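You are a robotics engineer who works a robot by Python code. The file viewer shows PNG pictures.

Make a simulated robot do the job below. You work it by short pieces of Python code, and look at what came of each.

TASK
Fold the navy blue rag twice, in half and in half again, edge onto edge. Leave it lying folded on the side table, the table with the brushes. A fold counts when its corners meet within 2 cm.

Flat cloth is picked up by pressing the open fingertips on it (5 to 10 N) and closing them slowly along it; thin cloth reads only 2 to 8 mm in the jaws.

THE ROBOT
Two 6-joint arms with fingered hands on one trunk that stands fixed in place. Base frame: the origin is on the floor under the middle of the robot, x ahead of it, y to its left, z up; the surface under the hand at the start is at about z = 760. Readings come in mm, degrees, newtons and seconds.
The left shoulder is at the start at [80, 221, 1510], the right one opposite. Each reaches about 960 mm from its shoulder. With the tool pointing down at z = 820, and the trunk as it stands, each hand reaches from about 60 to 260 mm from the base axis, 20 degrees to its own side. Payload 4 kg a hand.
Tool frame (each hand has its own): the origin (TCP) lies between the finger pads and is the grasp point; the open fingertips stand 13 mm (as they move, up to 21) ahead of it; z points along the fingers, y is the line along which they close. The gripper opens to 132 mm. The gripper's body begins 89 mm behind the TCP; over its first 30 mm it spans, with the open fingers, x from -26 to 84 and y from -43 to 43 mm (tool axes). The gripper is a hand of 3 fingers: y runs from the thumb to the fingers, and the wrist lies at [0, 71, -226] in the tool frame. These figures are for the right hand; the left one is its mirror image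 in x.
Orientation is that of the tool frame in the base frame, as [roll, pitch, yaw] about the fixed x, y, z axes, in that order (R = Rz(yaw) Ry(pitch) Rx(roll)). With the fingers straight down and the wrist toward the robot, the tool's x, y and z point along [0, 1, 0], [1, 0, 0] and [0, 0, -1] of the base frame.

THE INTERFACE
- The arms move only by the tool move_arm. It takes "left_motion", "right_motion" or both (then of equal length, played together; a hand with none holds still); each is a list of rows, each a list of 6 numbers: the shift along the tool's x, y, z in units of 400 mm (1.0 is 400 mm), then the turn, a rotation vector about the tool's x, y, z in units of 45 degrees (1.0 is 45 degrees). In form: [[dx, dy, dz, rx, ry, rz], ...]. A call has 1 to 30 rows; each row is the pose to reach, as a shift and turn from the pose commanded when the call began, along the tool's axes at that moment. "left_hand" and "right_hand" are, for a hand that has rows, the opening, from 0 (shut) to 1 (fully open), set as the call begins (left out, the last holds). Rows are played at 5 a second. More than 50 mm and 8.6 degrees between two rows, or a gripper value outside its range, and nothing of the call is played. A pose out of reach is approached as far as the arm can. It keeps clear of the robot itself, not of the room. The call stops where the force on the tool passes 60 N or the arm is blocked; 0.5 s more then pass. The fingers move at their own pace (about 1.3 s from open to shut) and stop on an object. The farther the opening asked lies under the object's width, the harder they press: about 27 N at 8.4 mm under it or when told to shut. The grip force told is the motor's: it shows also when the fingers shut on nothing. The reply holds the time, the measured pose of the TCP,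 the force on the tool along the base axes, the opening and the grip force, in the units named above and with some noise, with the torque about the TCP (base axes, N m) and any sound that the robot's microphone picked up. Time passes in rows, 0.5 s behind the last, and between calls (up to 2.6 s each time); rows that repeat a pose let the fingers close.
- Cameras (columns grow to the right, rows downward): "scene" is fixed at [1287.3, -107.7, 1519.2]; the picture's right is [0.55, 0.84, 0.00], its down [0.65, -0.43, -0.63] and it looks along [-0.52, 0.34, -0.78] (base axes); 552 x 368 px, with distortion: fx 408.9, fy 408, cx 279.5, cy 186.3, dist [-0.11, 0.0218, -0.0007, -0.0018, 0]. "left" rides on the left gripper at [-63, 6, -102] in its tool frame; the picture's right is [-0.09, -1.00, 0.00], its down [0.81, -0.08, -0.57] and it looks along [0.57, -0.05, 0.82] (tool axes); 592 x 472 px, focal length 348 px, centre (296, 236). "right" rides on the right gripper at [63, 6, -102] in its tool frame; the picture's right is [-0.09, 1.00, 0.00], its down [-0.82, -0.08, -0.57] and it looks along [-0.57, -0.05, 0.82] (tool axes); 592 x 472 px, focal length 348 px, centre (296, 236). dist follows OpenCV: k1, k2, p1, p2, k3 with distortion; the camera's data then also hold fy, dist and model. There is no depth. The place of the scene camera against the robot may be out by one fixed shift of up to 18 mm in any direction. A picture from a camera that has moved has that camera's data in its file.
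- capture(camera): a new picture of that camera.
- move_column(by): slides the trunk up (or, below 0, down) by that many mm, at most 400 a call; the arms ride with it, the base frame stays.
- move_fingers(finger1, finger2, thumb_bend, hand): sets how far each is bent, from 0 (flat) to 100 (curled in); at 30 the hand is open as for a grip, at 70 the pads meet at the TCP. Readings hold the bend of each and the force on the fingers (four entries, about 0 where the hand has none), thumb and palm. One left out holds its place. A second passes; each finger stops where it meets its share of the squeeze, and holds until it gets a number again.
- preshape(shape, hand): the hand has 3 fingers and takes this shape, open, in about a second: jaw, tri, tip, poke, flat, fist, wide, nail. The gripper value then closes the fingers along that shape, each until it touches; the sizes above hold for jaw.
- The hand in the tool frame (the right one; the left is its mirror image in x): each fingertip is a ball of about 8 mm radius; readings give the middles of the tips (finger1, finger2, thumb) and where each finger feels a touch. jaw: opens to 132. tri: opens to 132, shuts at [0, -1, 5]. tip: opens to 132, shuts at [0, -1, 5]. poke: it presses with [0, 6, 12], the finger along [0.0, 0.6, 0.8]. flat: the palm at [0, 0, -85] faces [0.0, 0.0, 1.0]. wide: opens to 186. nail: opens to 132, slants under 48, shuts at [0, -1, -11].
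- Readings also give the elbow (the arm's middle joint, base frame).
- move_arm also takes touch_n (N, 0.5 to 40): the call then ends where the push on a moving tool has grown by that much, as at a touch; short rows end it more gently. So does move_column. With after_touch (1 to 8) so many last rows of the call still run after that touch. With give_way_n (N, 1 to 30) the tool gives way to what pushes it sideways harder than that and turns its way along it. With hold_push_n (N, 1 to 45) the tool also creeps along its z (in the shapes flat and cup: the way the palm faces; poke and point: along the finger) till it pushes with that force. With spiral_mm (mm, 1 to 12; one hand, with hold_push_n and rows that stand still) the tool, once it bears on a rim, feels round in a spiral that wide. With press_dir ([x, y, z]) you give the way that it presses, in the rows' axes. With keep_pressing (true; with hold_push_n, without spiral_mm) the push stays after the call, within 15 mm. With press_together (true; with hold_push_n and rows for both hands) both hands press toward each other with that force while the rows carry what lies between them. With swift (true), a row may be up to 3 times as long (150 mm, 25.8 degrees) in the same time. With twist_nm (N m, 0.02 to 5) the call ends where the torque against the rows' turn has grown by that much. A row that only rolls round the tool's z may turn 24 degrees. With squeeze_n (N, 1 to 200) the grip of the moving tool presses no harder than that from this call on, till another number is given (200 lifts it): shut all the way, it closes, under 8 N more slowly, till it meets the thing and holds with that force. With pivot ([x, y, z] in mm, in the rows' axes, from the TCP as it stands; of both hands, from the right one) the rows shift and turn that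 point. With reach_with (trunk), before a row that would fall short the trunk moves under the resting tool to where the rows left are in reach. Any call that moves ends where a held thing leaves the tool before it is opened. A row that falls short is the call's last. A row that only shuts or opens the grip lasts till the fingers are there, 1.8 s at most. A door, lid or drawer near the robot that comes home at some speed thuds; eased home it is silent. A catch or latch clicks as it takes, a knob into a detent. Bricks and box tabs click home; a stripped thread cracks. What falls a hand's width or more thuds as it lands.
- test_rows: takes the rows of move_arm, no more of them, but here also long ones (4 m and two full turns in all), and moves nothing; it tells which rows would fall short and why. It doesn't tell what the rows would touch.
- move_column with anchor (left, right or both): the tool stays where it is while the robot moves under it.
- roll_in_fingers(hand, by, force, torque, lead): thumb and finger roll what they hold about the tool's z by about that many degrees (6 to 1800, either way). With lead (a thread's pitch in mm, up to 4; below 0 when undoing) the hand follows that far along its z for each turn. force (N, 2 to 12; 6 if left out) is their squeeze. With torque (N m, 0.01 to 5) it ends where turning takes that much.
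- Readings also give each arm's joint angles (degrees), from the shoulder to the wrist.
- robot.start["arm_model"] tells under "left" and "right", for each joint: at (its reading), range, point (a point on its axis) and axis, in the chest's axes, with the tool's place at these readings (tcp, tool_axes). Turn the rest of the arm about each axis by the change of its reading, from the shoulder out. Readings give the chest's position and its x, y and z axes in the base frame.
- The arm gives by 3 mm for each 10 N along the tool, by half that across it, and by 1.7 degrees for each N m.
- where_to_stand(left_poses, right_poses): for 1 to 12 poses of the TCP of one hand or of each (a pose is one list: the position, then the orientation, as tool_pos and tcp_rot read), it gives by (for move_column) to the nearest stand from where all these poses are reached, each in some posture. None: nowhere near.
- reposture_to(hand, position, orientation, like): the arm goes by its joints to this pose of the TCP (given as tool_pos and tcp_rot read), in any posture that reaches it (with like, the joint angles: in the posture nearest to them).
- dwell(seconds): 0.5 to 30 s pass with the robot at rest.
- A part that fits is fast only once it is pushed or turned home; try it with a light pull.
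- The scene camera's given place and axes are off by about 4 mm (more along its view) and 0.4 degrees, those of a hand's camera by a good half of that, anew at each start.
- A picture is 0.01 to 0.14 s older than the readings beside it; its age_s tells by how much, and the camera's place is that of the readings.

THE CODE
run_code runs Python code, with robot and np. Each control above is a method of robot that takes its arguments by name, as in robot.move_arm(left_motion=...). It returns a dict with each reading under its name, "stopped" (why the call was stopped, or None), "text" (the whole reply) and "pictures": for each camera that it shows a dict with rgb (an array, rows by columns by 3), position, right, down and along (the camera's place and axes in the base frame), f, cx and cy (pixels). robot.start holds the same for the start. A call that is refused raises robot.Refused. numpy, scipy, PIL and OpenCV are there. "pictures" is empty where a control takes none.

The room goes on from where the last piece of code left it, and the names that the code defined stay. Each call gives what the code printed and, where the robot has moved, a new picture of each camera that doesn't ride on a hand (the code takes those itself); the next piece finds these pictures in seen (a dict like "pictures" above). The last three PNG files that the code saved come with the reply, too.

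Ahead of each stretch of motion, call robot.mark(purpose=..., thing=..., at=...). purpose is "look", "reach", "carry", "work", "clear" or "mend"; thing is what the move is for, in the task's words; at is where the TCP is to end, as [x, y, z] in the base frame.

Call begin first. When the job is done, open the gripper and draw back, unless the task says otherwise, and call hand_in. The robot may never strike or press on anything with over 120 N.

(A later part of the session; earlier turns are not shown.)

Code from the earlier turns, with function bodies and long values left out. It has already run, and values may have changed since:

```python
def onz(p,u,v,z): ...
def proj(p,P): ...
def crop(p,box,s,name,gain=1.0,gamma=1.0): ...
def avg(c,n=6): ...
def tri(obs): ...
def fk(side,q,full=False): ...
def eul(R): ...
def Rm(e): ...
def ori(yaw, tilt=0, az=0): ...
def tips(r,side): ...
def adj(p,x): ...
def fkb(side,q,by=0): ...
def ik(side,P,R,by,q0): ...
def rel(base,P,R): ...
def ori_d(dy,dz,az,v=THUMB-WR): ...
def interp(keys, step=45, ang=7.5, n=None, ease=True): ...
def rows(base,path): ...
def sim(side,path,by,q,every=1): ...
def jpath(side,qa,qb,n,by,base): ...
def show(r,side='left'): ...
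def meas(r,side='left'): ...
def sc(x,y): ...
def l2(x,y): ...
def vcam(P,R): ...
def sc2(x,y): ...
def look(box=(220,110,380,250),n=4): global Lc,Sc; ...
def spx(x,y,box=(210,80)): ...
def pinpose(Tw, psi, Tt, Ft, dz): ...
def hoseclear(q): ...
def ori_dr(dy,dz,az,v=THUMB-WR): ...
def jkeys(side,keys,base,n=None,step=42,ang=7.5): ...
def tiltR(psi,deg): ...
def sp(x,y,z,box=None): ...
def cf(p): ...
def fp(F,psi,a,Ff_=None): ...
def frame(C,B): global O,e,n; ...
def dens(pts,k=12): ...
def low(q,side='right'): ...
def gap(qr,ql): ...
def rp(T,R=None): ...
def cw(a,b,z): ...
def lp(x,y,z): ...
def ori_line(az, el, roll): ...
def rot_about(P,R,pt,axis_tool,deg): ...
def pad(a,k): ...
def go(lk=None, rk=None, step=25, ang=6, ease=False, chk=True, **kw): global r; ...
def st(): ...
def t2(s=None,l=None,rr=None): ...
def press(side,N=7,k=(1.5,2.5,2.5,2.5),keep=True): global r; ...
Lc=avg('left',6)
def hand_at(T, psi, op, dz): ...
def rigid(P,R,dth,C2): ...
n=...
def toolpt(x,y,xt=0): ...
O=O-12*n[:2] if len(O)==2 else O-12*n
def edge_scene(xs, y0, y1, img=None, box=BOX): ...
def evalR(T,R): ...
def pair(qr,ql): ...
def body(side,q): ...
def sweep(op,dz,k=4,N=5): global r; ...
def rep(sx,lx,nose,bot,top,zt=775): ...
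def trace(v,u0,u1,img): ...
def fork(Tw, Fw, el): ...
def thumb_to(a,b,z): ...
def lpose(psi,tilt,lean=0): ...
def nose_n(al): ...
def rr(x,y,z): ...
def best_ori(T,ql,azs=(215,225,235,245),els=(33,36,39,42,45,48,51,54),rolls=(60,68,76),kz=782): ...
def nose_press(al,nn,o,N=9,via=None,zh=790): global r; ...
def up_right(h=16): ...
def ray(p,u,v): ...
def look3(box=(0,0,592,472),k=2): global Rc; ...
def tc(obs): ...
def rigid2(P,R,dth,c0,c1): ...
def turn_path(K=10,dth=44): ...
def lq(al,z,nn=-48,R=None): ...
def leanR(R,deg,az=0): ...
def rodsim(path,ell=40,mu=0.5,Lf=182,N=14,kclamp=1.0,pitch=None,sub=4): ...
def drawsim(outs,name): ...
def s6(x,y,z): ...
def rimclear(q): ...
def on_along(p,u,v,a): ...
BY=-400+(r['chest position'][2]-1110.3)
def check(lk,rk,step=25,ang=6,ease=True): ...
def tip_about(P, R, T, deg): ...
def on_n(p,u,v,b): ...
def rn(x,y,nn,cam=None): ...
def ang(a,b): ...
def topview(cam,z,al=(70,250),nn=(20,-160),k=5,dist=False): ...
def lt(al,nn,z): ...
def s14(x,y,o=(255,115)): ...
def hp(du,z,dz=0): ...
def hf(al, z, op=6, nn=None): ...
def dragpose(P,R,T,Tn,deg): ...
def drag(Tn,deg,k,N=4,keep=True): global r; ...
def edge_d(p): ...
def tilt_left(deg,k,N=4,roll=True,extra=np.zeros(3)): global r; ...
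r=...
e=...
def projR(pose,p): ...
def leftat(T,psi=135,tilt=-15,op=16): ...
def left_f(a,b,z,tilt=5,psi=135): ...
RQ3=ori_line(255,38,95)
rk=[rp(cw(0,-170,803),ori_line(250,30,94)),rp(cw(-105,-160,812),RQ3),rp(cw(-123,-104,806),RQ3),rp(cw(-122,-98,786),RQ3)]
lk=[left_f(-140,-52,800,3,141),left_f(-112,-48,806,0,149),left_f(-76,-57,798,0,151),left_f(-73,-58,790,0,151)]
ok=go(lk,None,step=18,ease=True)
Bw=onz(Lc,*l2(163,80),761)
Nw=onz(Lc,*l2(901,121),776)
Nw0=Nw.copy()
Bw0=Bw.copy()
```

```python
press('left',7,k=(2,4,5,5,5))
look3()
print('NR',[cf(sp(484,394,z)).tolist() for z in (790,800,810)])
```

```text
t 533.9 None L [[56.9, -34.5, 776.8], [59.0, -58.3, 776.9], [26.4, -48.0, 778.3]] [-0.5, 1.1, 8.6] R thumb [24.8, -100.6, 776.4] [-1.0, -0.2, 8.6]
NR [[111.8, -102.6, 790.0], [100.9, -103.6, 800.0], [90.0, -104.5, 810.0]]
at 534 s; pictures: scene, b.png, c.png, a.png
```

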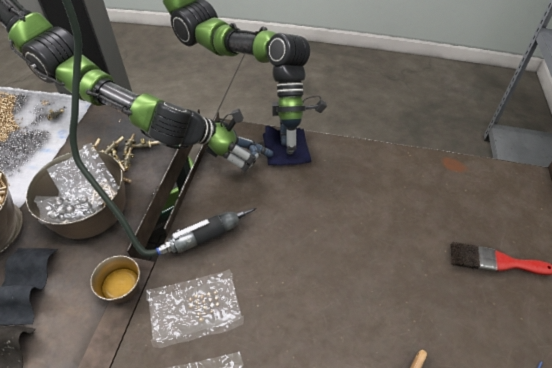

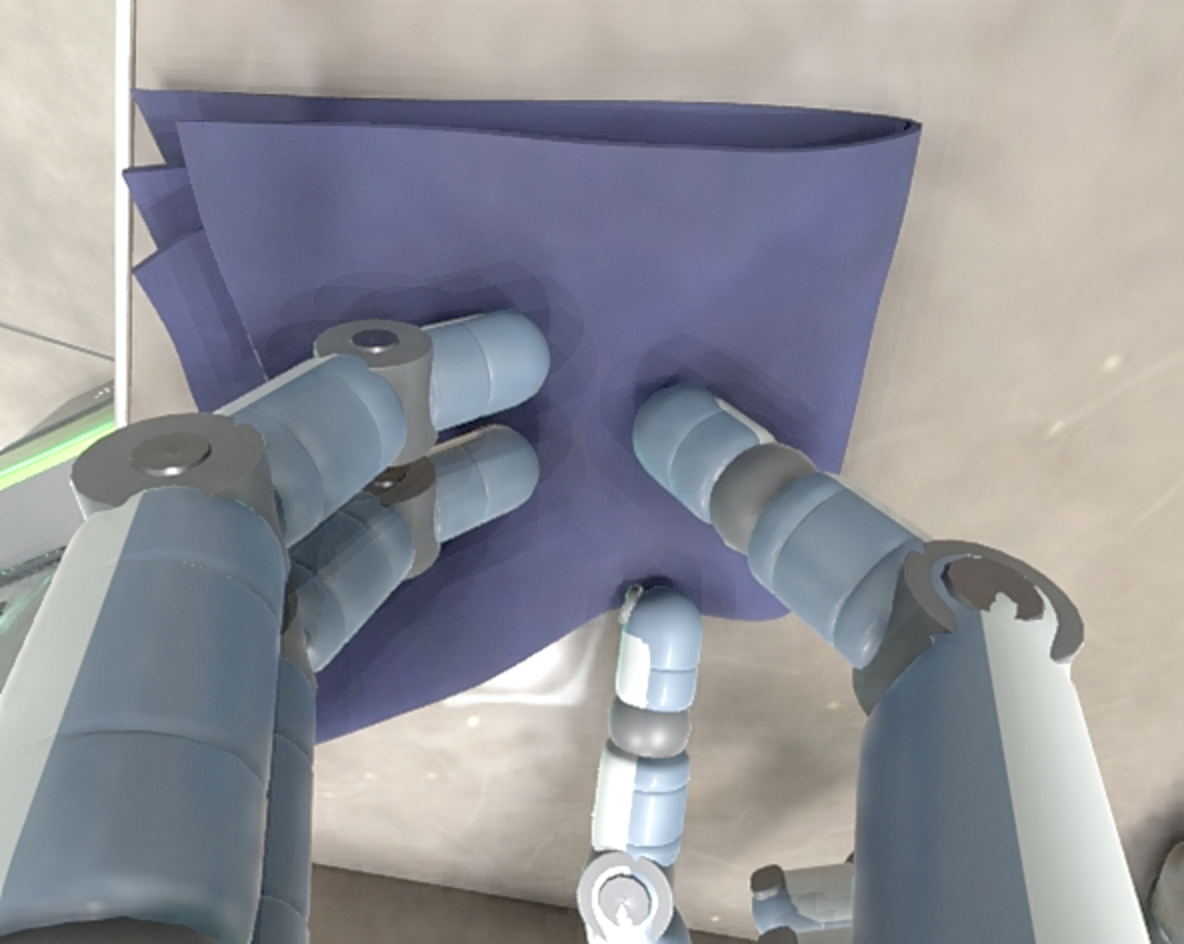

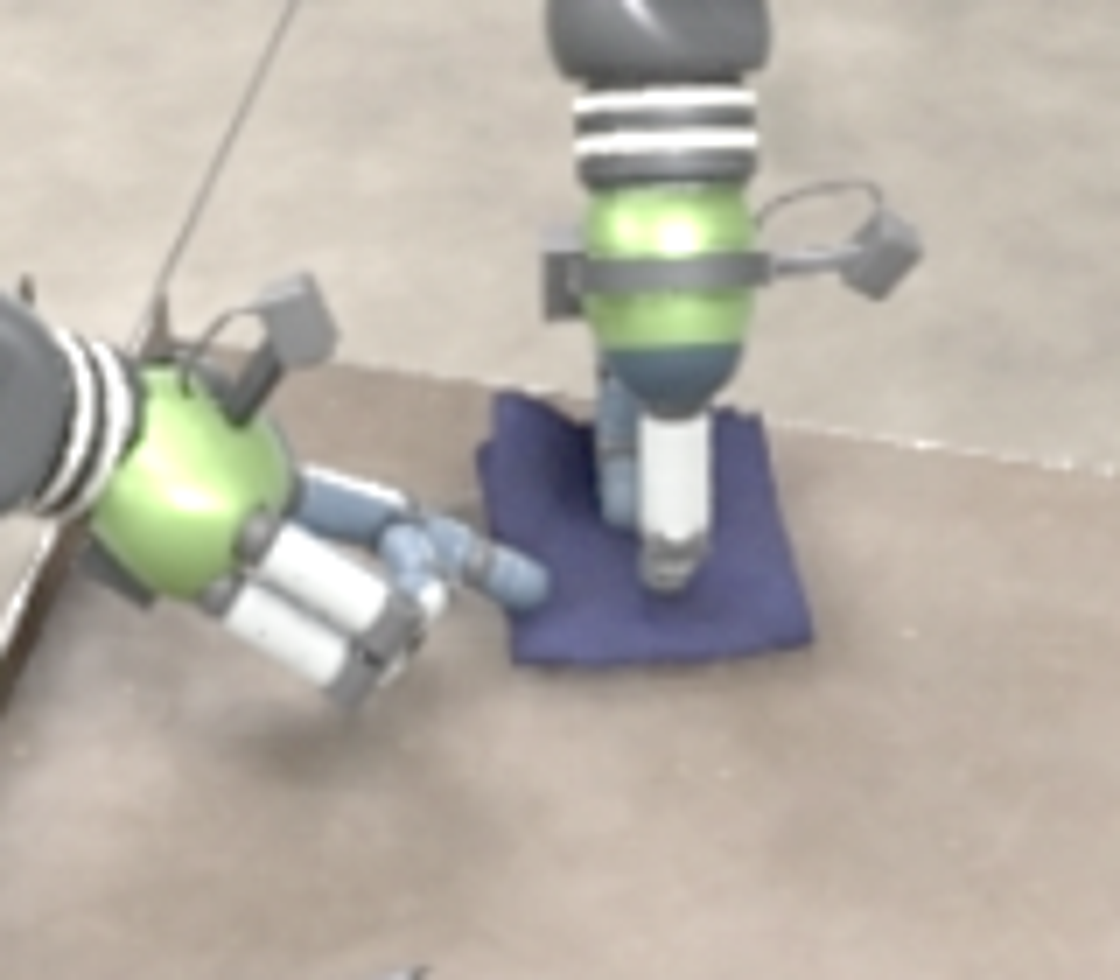

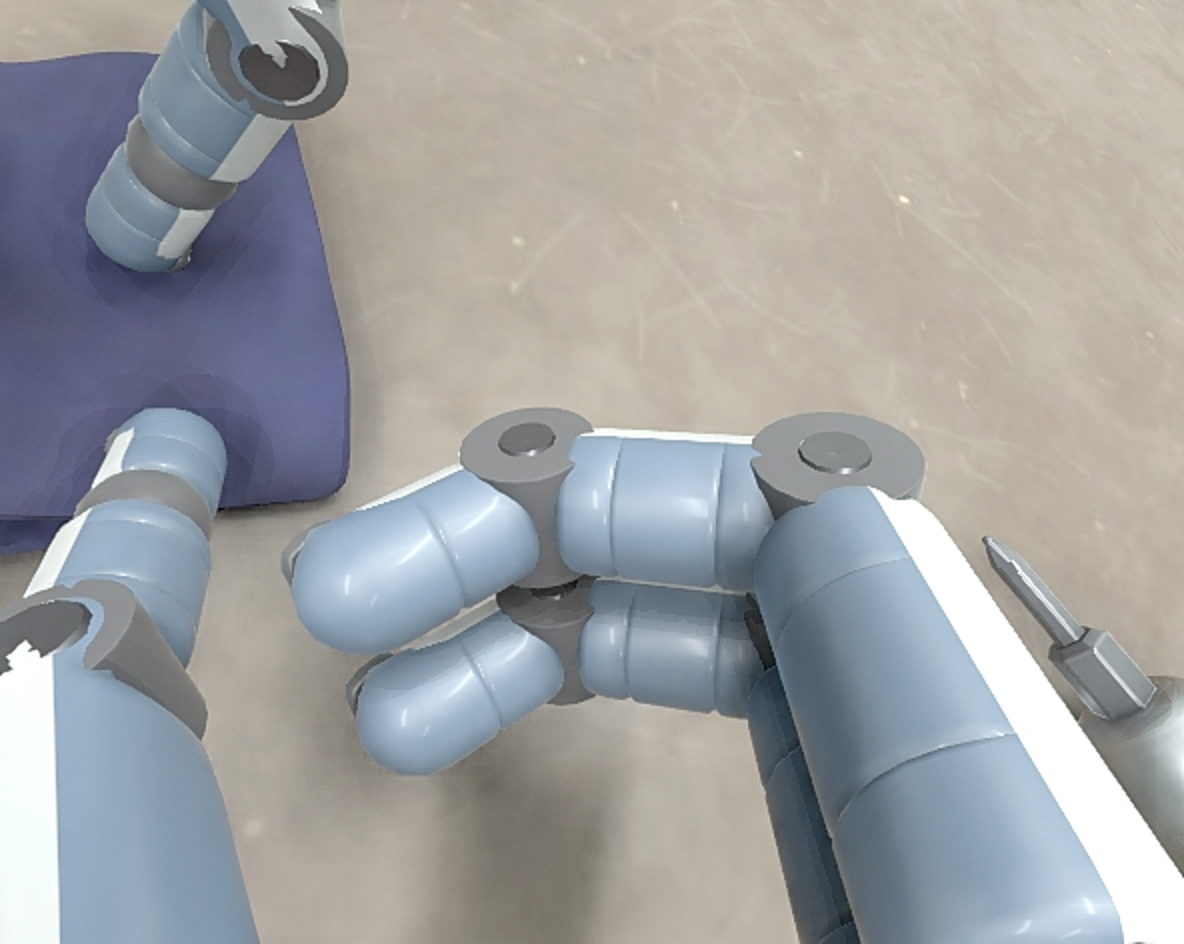

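```python
ql=np.array(r['left_joint angles']); qr=np.array(r['right_joint angles'])
for a in (52,78,102):
    print(a,[(az,el,gap(ik('right',*rp(cw(a,-97,777),ori_line(az,el,93)),BY,qr)[0],ql),rimclear(ik('right',*rp(cw(a,-97,777),ori_line(az,el,93)),BY,qr)[0])) for az in (240,250,260) for el in (28,36)])
RQ4=ori_line(252,32,93)
robot.mark(purpose='work',thing='navy blue rag',at=rp(cw(52,-97,777),RQ4)[0].round().tolist())
ok=go(None,[rp(cw(27,-100,798),RQ3),rp(cw(48,-96,809),RQ4),rp(cw(52,-96,792),RQ4)],step=14,ease=True)
look3()
```

```text
52 [(240, 28, 19, 41), (240, 36, 19, 59), (250, 28, 19, 44), (250, 36, 19, 64), (260, 28, 19, 47), (260, 36, 19, 72)]
78 [(240, 28, 22, 34), (240, 36, 22, 53), (250, 28, 22, 40), (250, 36, 22, 58), (260, 28, 22, 45), (260, 36, 22, 65)]
102 [(240, 28, 35, 29), (240, 36, 35, 48), (250, 28, 35, 34), (250, 36, 35, 52), (260, 28, 35, 42), (260, 36, 35, 59)]
rows 7 err 0.0 gap 21.0 hose 57.0 low 901.0
t 535.7 None L [[57.9, -33.9, 777.4], [58.6, -57.9, 776.9], [26.0, -47.6, 778.3]] [-1.4, -1.2, 7.9] R thumb [53.6, -96.1, 785.1] [-0.1, -0.1, -0.1]
at 536 s; pictures: scene, b.png, c.png, a.png
```

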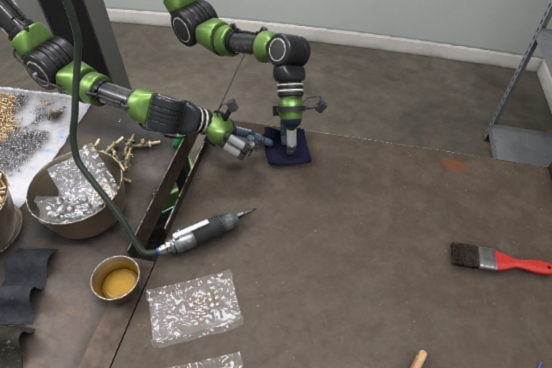

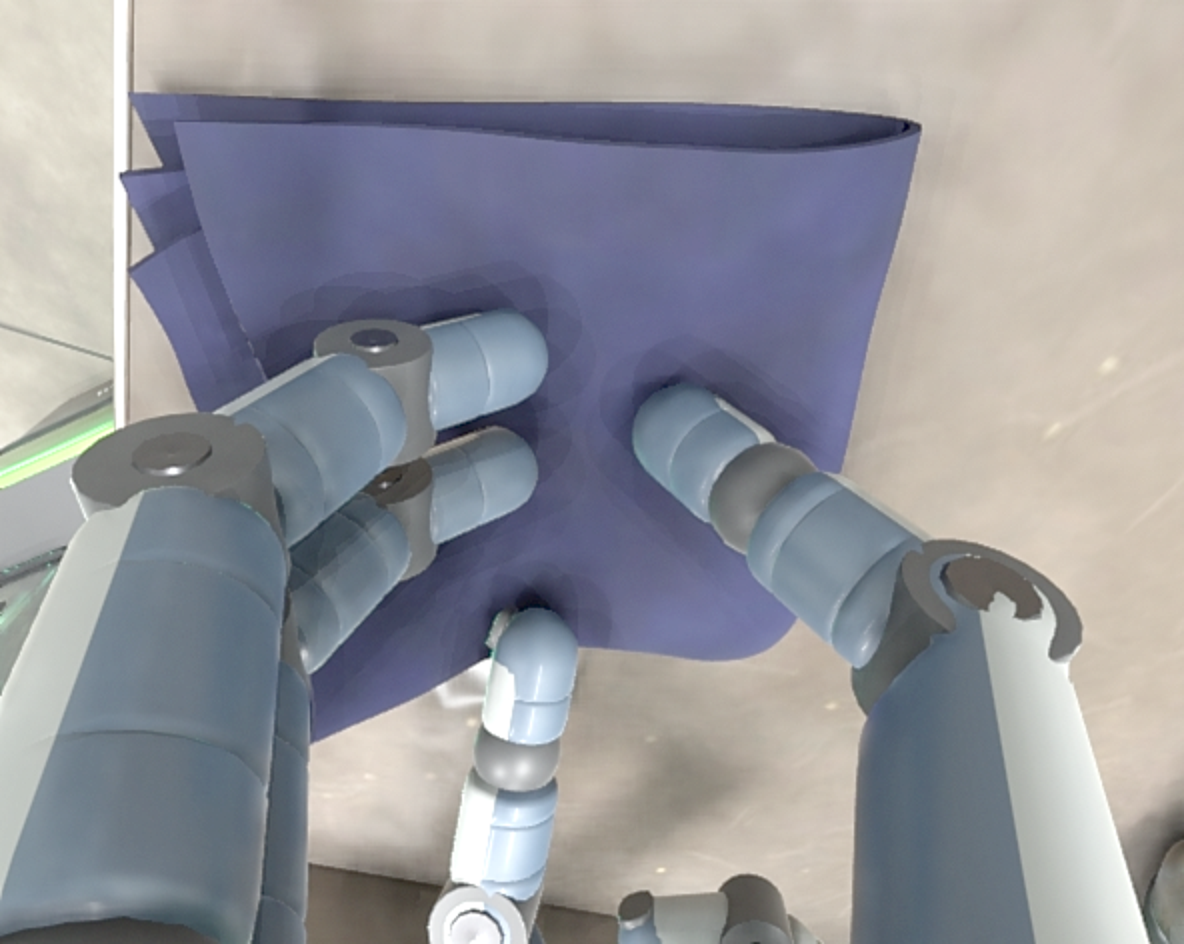

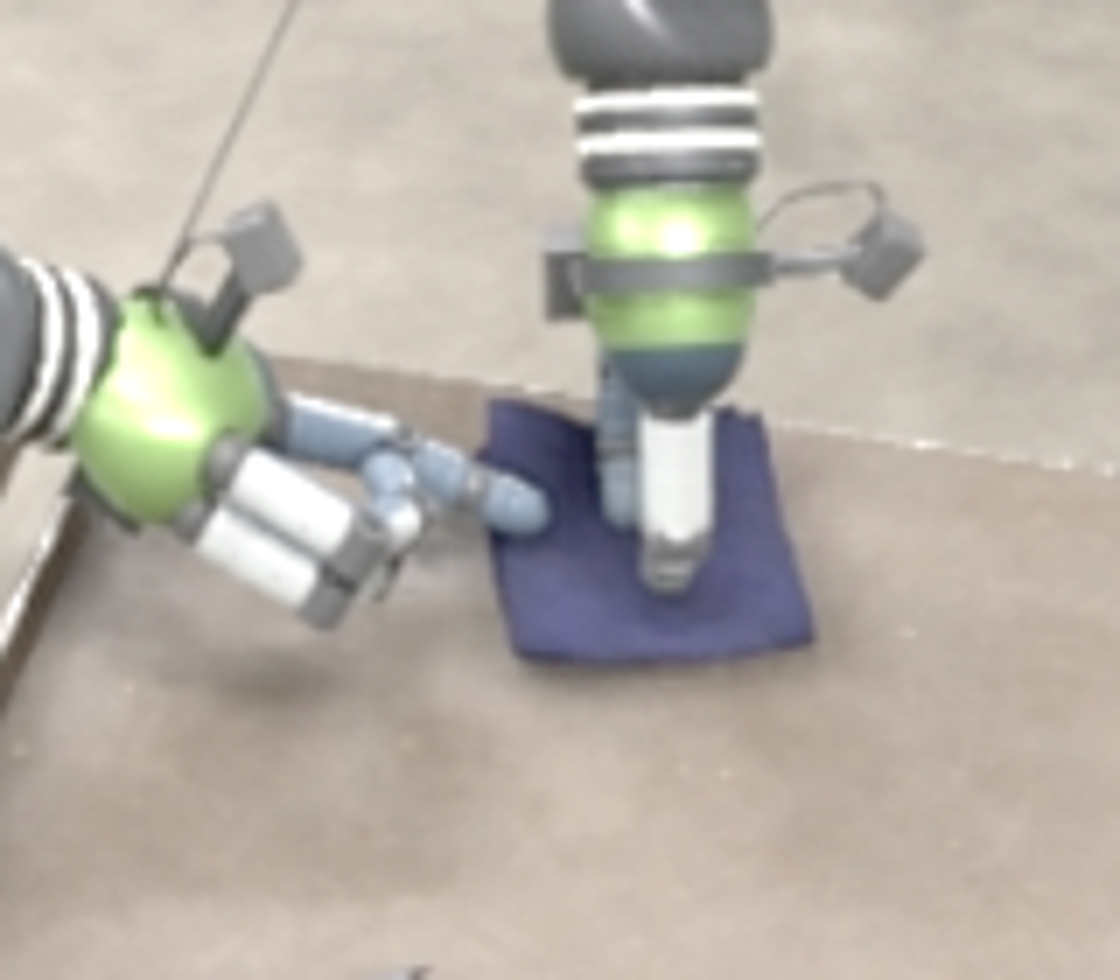

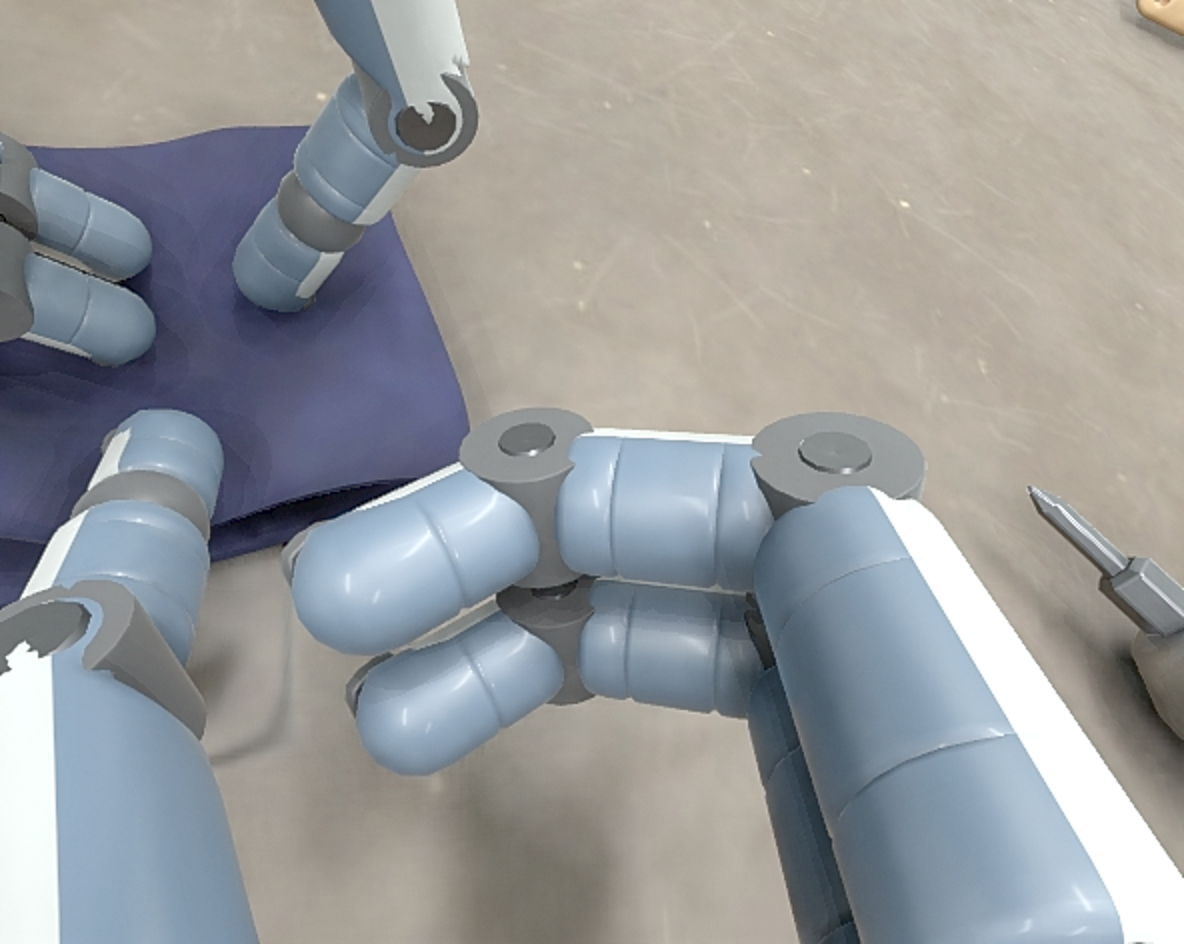

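```python
def press2(side,N,dz=(2,4,5,5,5,5),lat=np.zeros(3),keep=True):
    global r
    P,R=meas(r,side); dn=(R.T@np.array([0,0,-1.])); f=np.array(dz,float)/max(dz)
    a={side+'_motion':[list((dn*x+R.T@lat*g)/400)+[0,0,0] for x,g in zip(dz,f)]}
    r=robot.move_arm(hold_push_n=N,press_dir=dn.tolist(),keep_pressing=keep,**a); st()
press2('right',9,lat=-2*n)
print('left C',); look3()
```

```text
t 537.2 None L [[58.0, -34.1, 777.5], [58.7, -58.1, 777.0], [26.2, -47.8, 778.4]] [0.1, -0.4, 6.4] R thumb [52.4, -96.0, 776.4] [-0.2, 0.2, 8.4]
left C
at 537 s; pictures: scene, b.png, c.png, a.png
```

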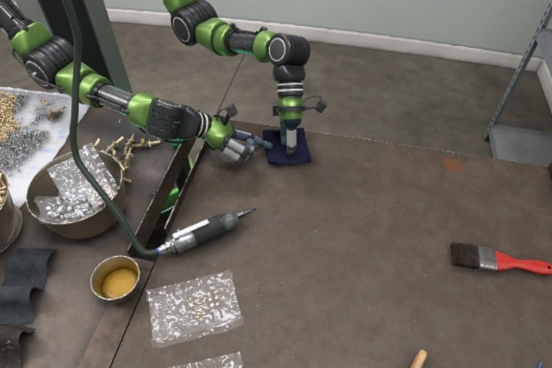

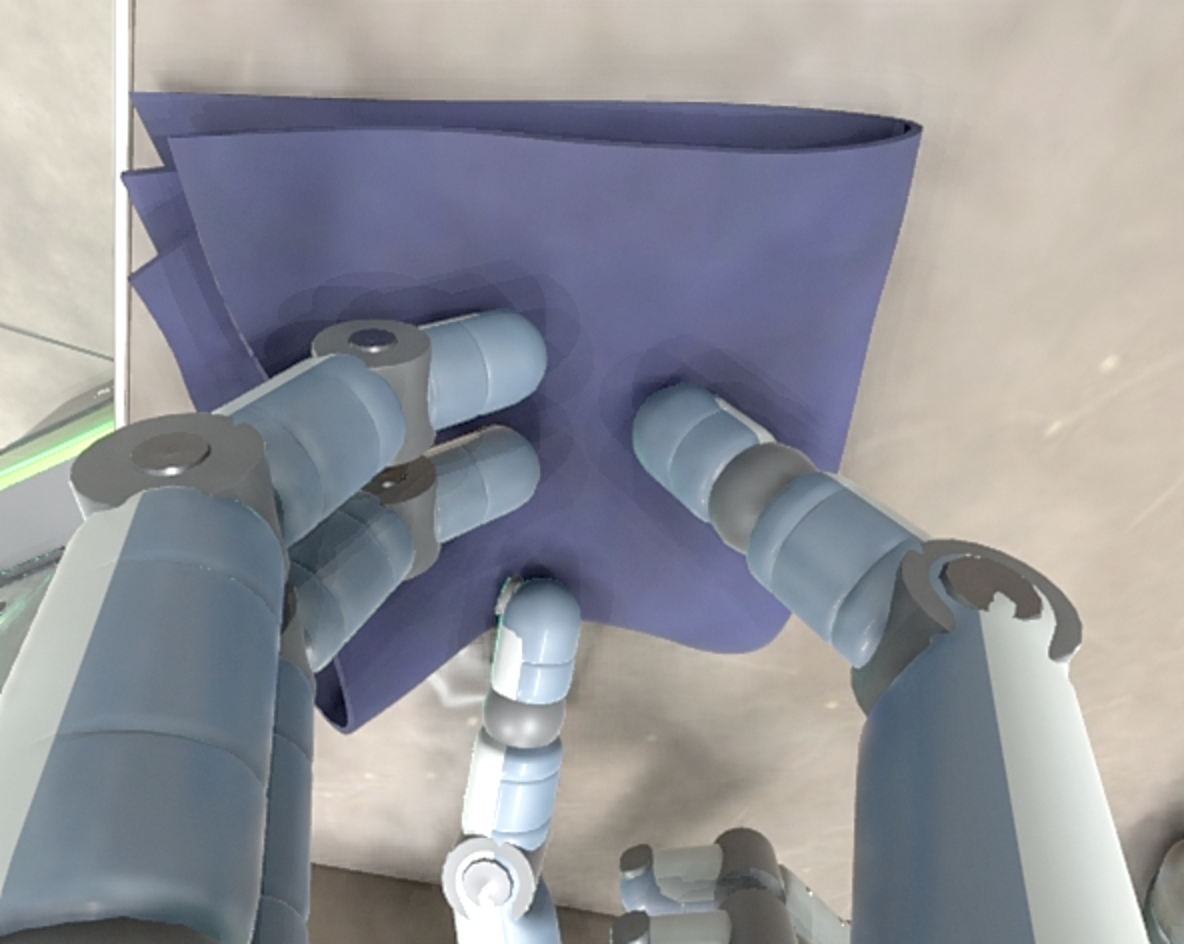

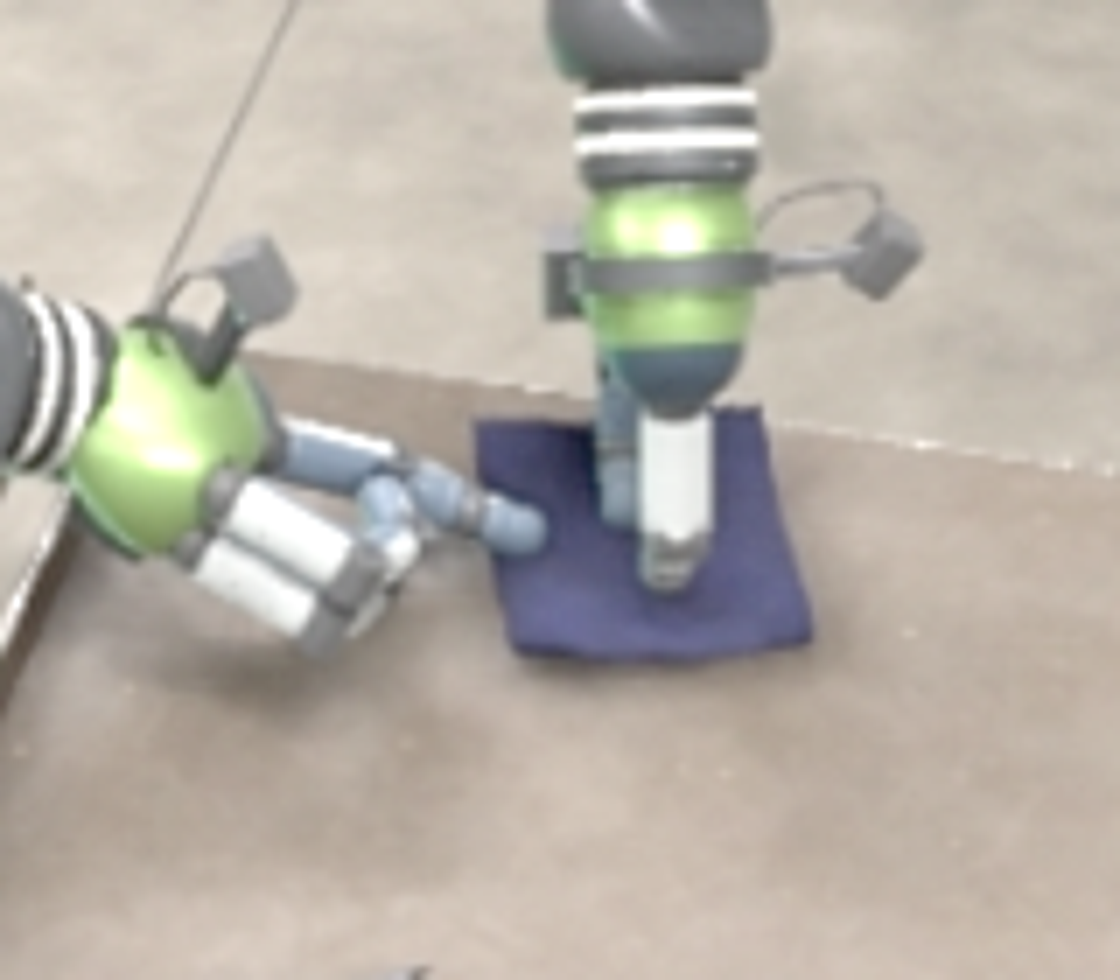

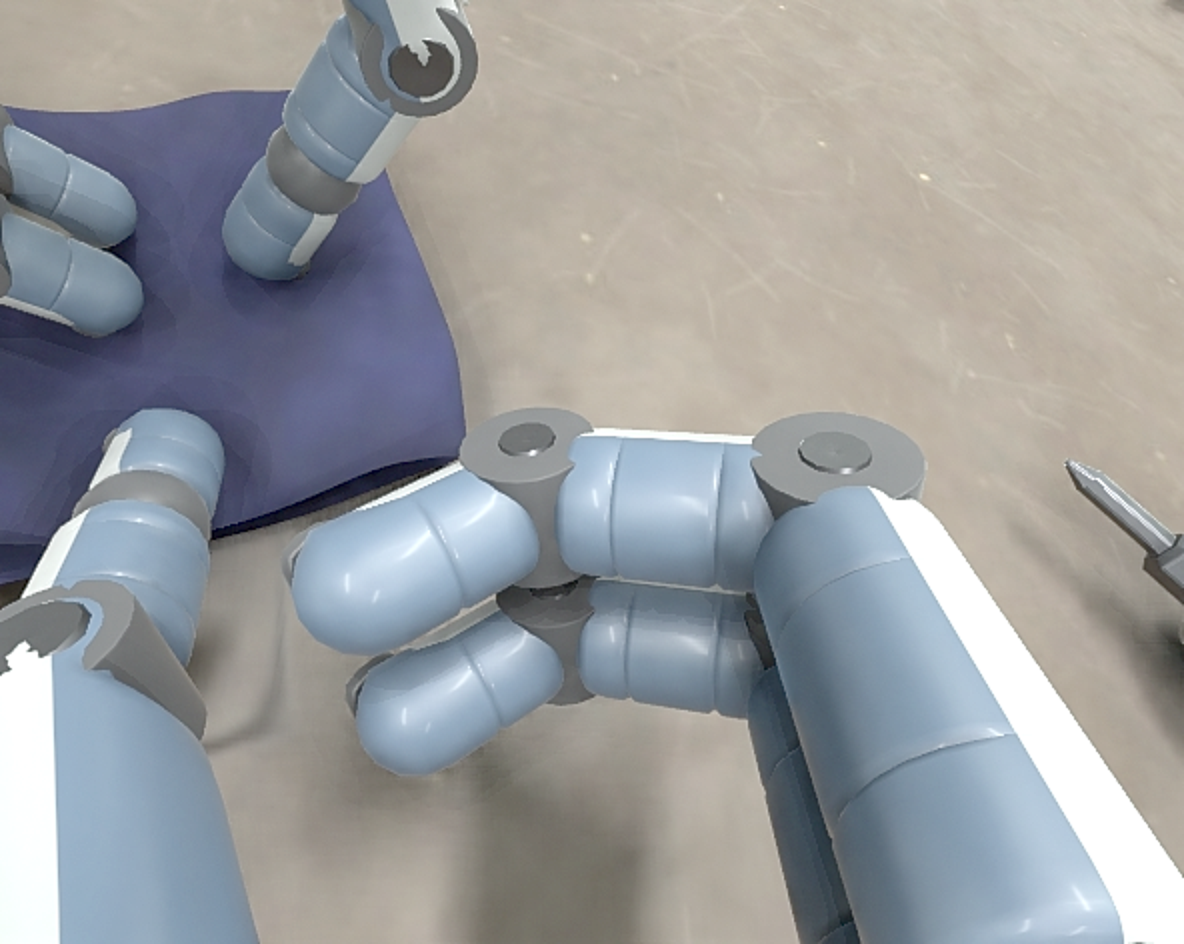

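```python
robot.mark(purpose='work',thing='navy blue rag',at=rp(cw(79,-98,777),RQ4)[0].round().tolist())
ok=go(None,[rp(cw(55,-97,800),RQ4),rp(cw(72,-95,810),RQ4),rp(cw(78,-95,800),RQ4)],step=14,ease=True)
look3()
```

```text
rows 7 err 0.0 gap 15.0 hose 84.0 low 890.0
t 539.1 None L [[57.7, -35.1, 775.0], [58.9, -58.5, 776.1], [26.3, -48.2, 777.5]] [-1.1, -0.5, 6.8] R thumb [78.2, -95.4, 792.4] [-0.3, -0.1, 0.0]
at 539 s; pictures: scene, b.png, c.png, a.png
```

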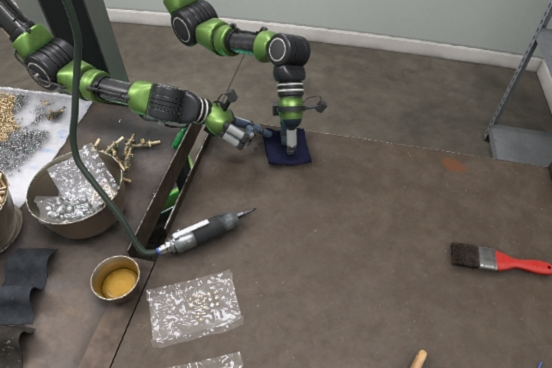

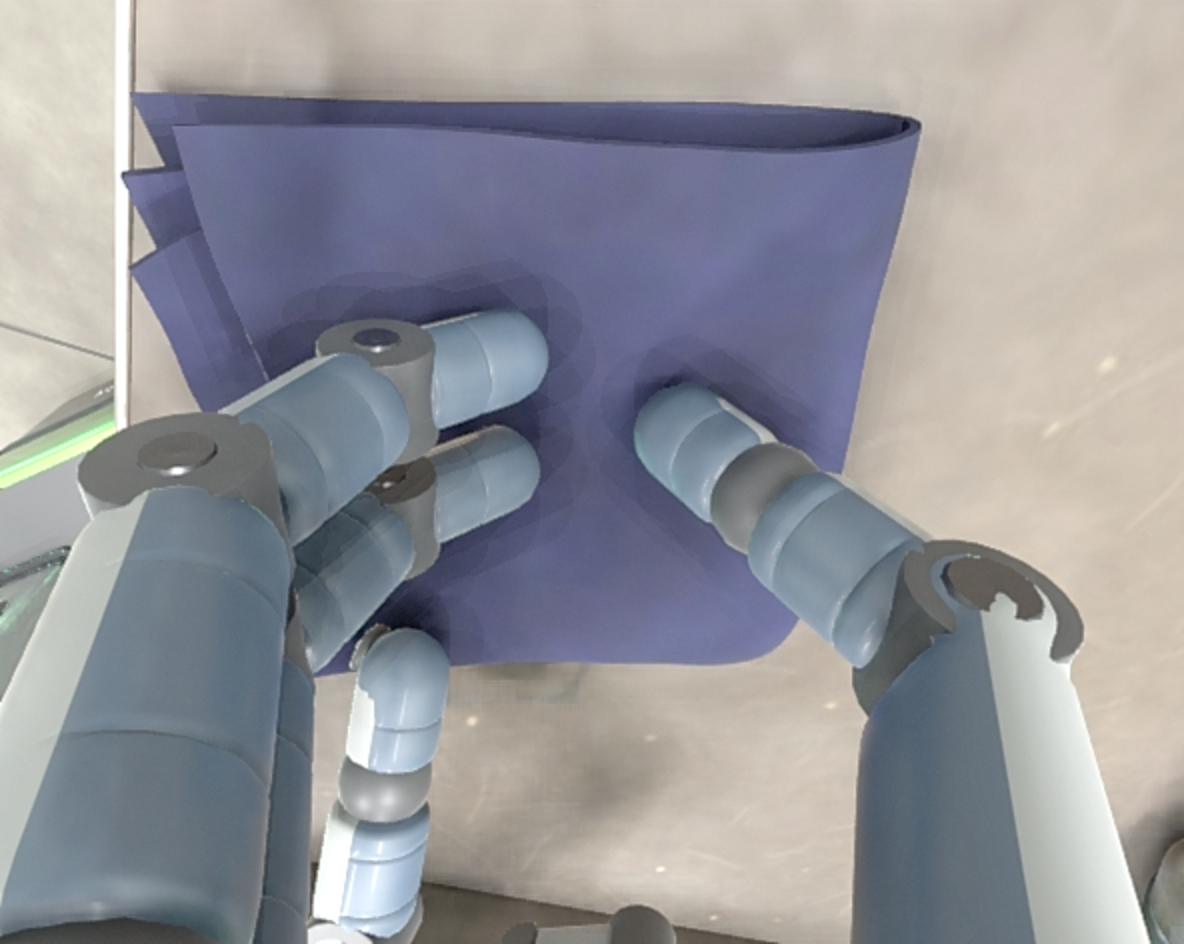

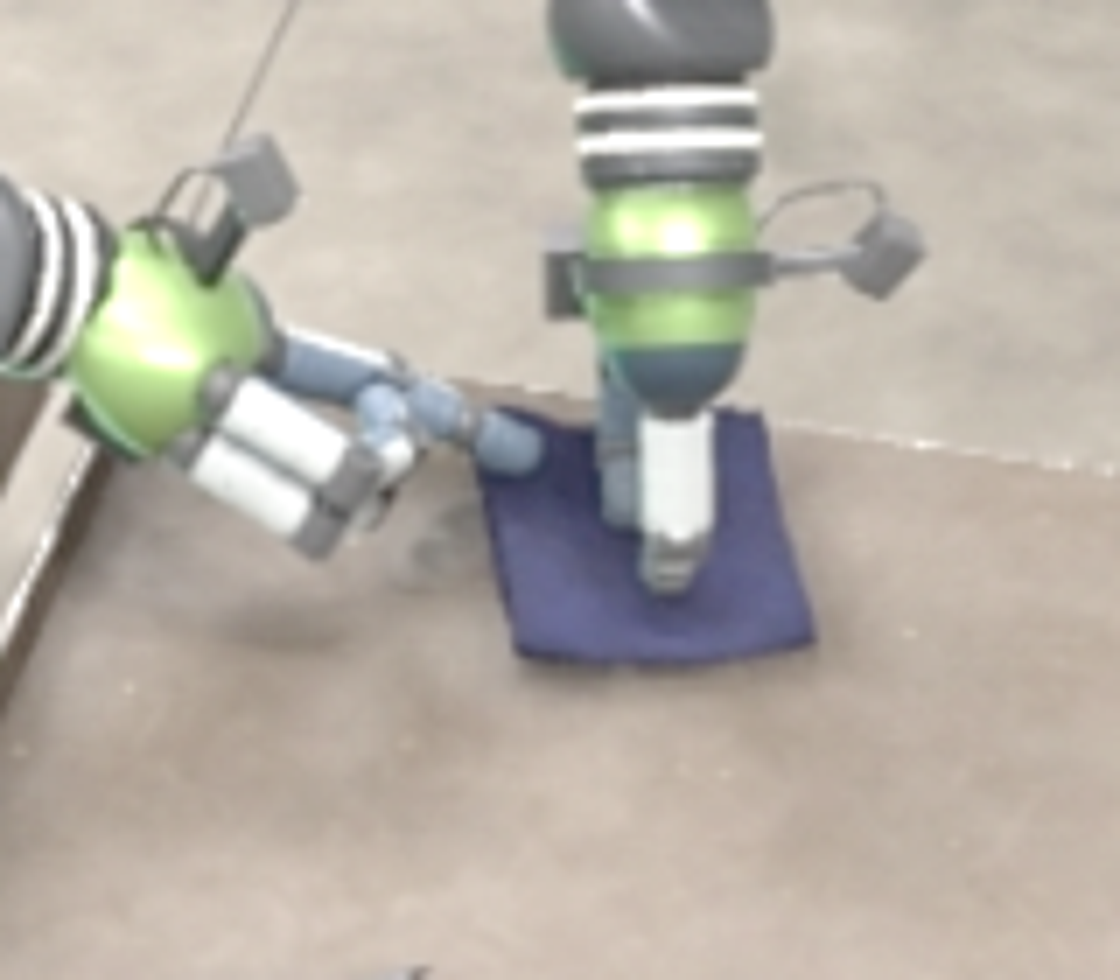

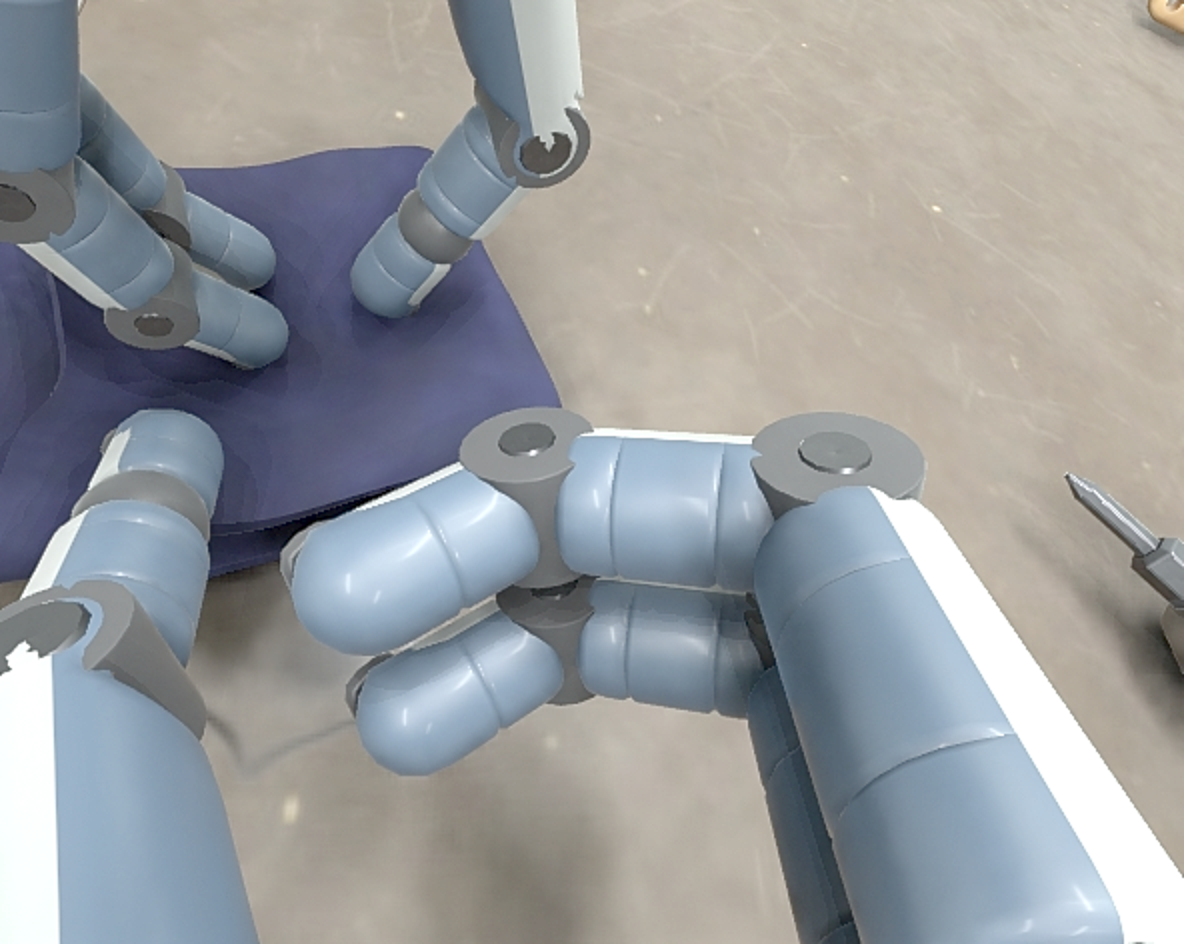

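```python
print([ (z,rr(63,340,z).tolist()) for z in (770,780,790,800)])
print([ (z,lp(265,370,z).tolist()) for z in (770,780,790,800)])
ok=go(None,[rp(cw(79,-98,784),RQ4)],step=5)
press2('right',9,dz=(2,4,4,4,4),lat=-2*n)
look3()
```

```text
[(770, [100.1, -45.3, 770.0]), (780, [97.5, -53.6, 780.0]), (790, [94.9, -62.0, 790.0]), (800, [92.3, -70.3, 800.0])]
[(770, [101.6, -42.5, 770.0]), (780, [96.6, -37.2, 780.0]), (790, [91.6, -32.0, 790.0]), (800, [86.7, -26.8, 800.0])]
rows 3 err 0.0 gap 24.0 hose 105.0 low 888.0
t 540.2 None L [[57.4, -34.4, 776.1], [58.7, -58.5, 775.7], [26.2, -48.2, 777.1]] [-1.5, -0.1, 5.7] R thumb [78.4, -95.5, 786.3] [-0.3, 1.0, -0.3]
t 541.6 None L [[59.1, -34.3, 775.7], [59.1, -58.7, 776.0], [26.5, -48.4, 777.4]] [1.1, -0.4, 7.7] R thumb [77.0, -98.4, 775.6] [0.6, -0.5, 8.8]
at 542 s; pictures: scene, b.png, c.png, a.png
```

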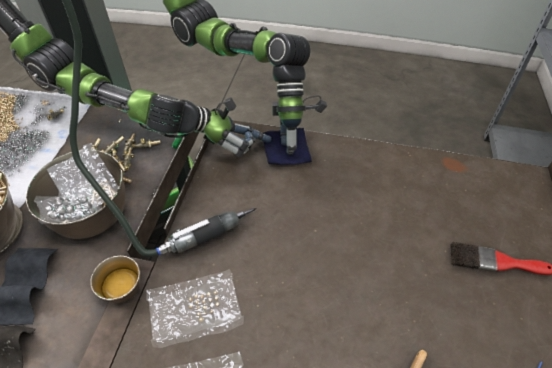

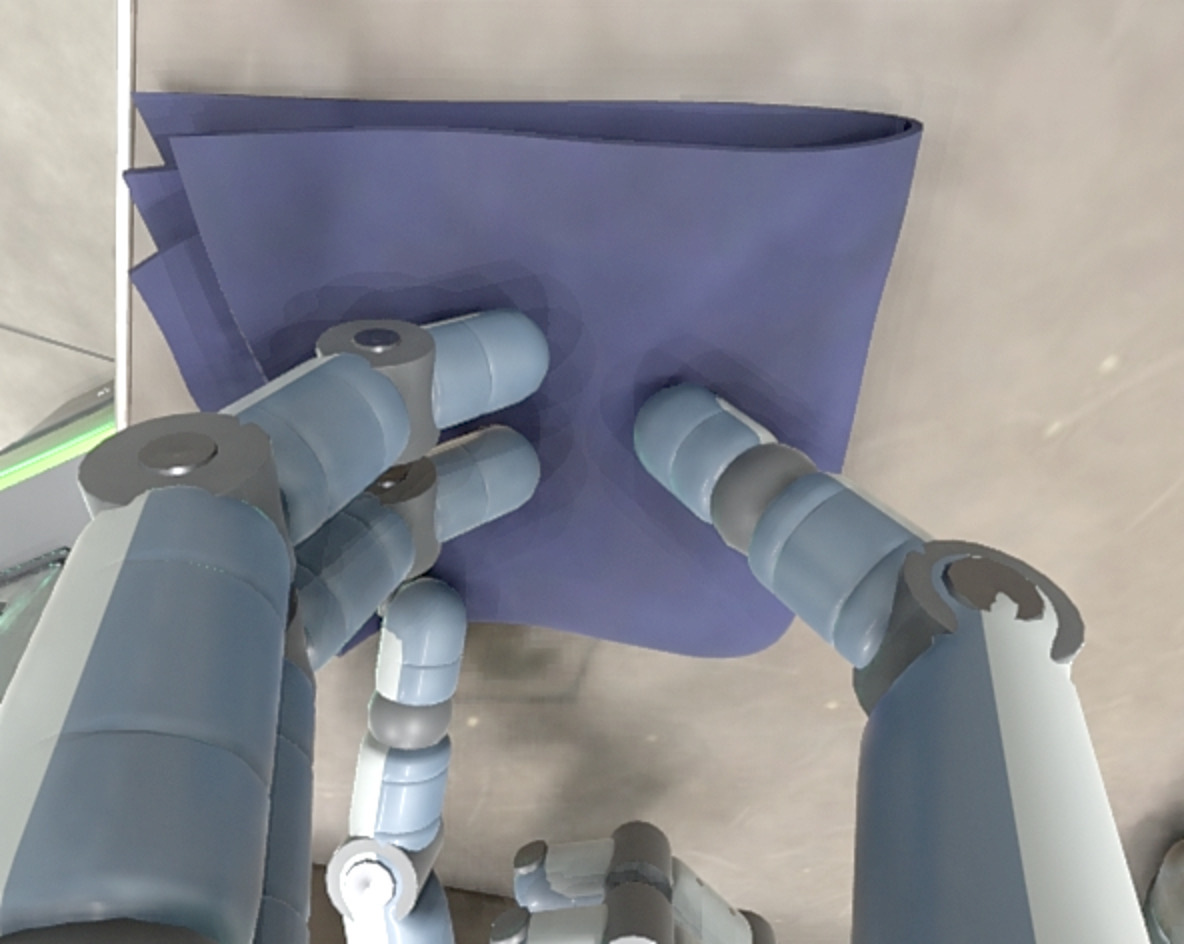

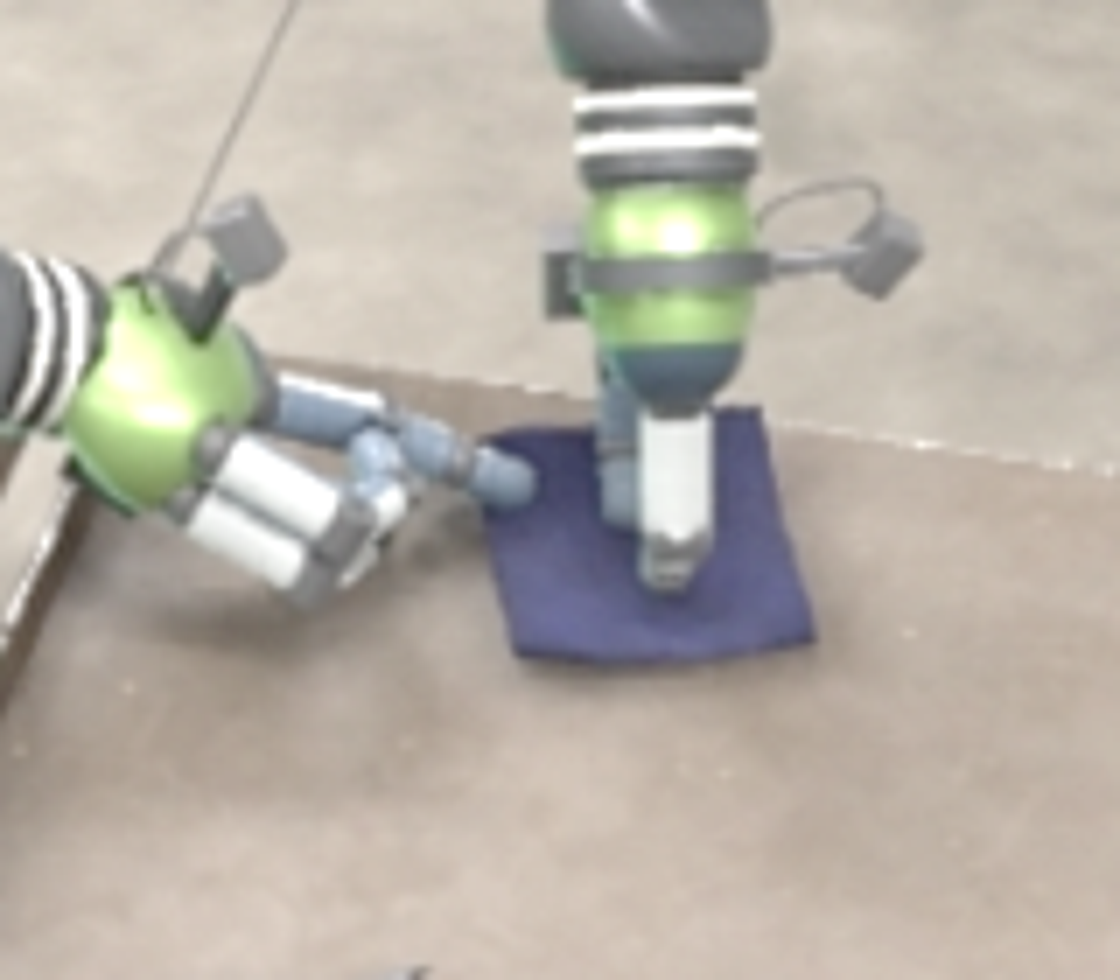

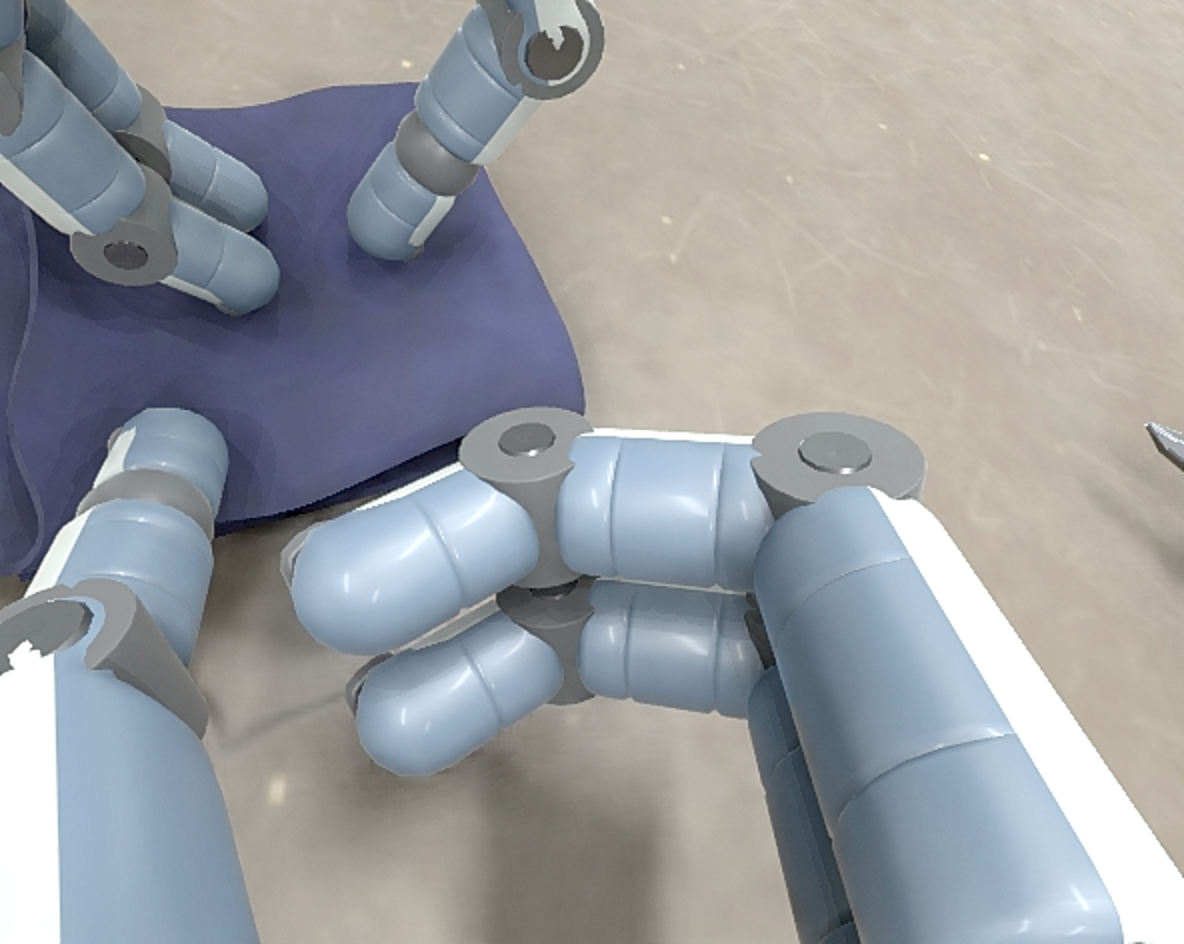

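```python
robot.mark(purpose='work',thing='navy blue rag',at=rp(cw(97,-99,777),RQ4)[0].round().tolist())
ok=go(None,[rp(cw(78,-100,803),RQ4),rp(cw(92,-104,825),RQ4),rp(cw(108,-108,828),RQ4)],step=14,ease=True)
look3()
```

```text
rows 8 err 0.0 gap 21.0 hose 97.0 low 872.0
t 543.8 None L [[57.4, -34.1, 776.2], [58.9, -58.7, 775.8], [26.3, -48.4, 777.2]] [0.6, -0.6, 7.0] R thumb [107.1, -109.8, 823.4] [0.5, -0.3, 0.0]
at 544 s; pictures: scene, b.png, c.png, a.png
```

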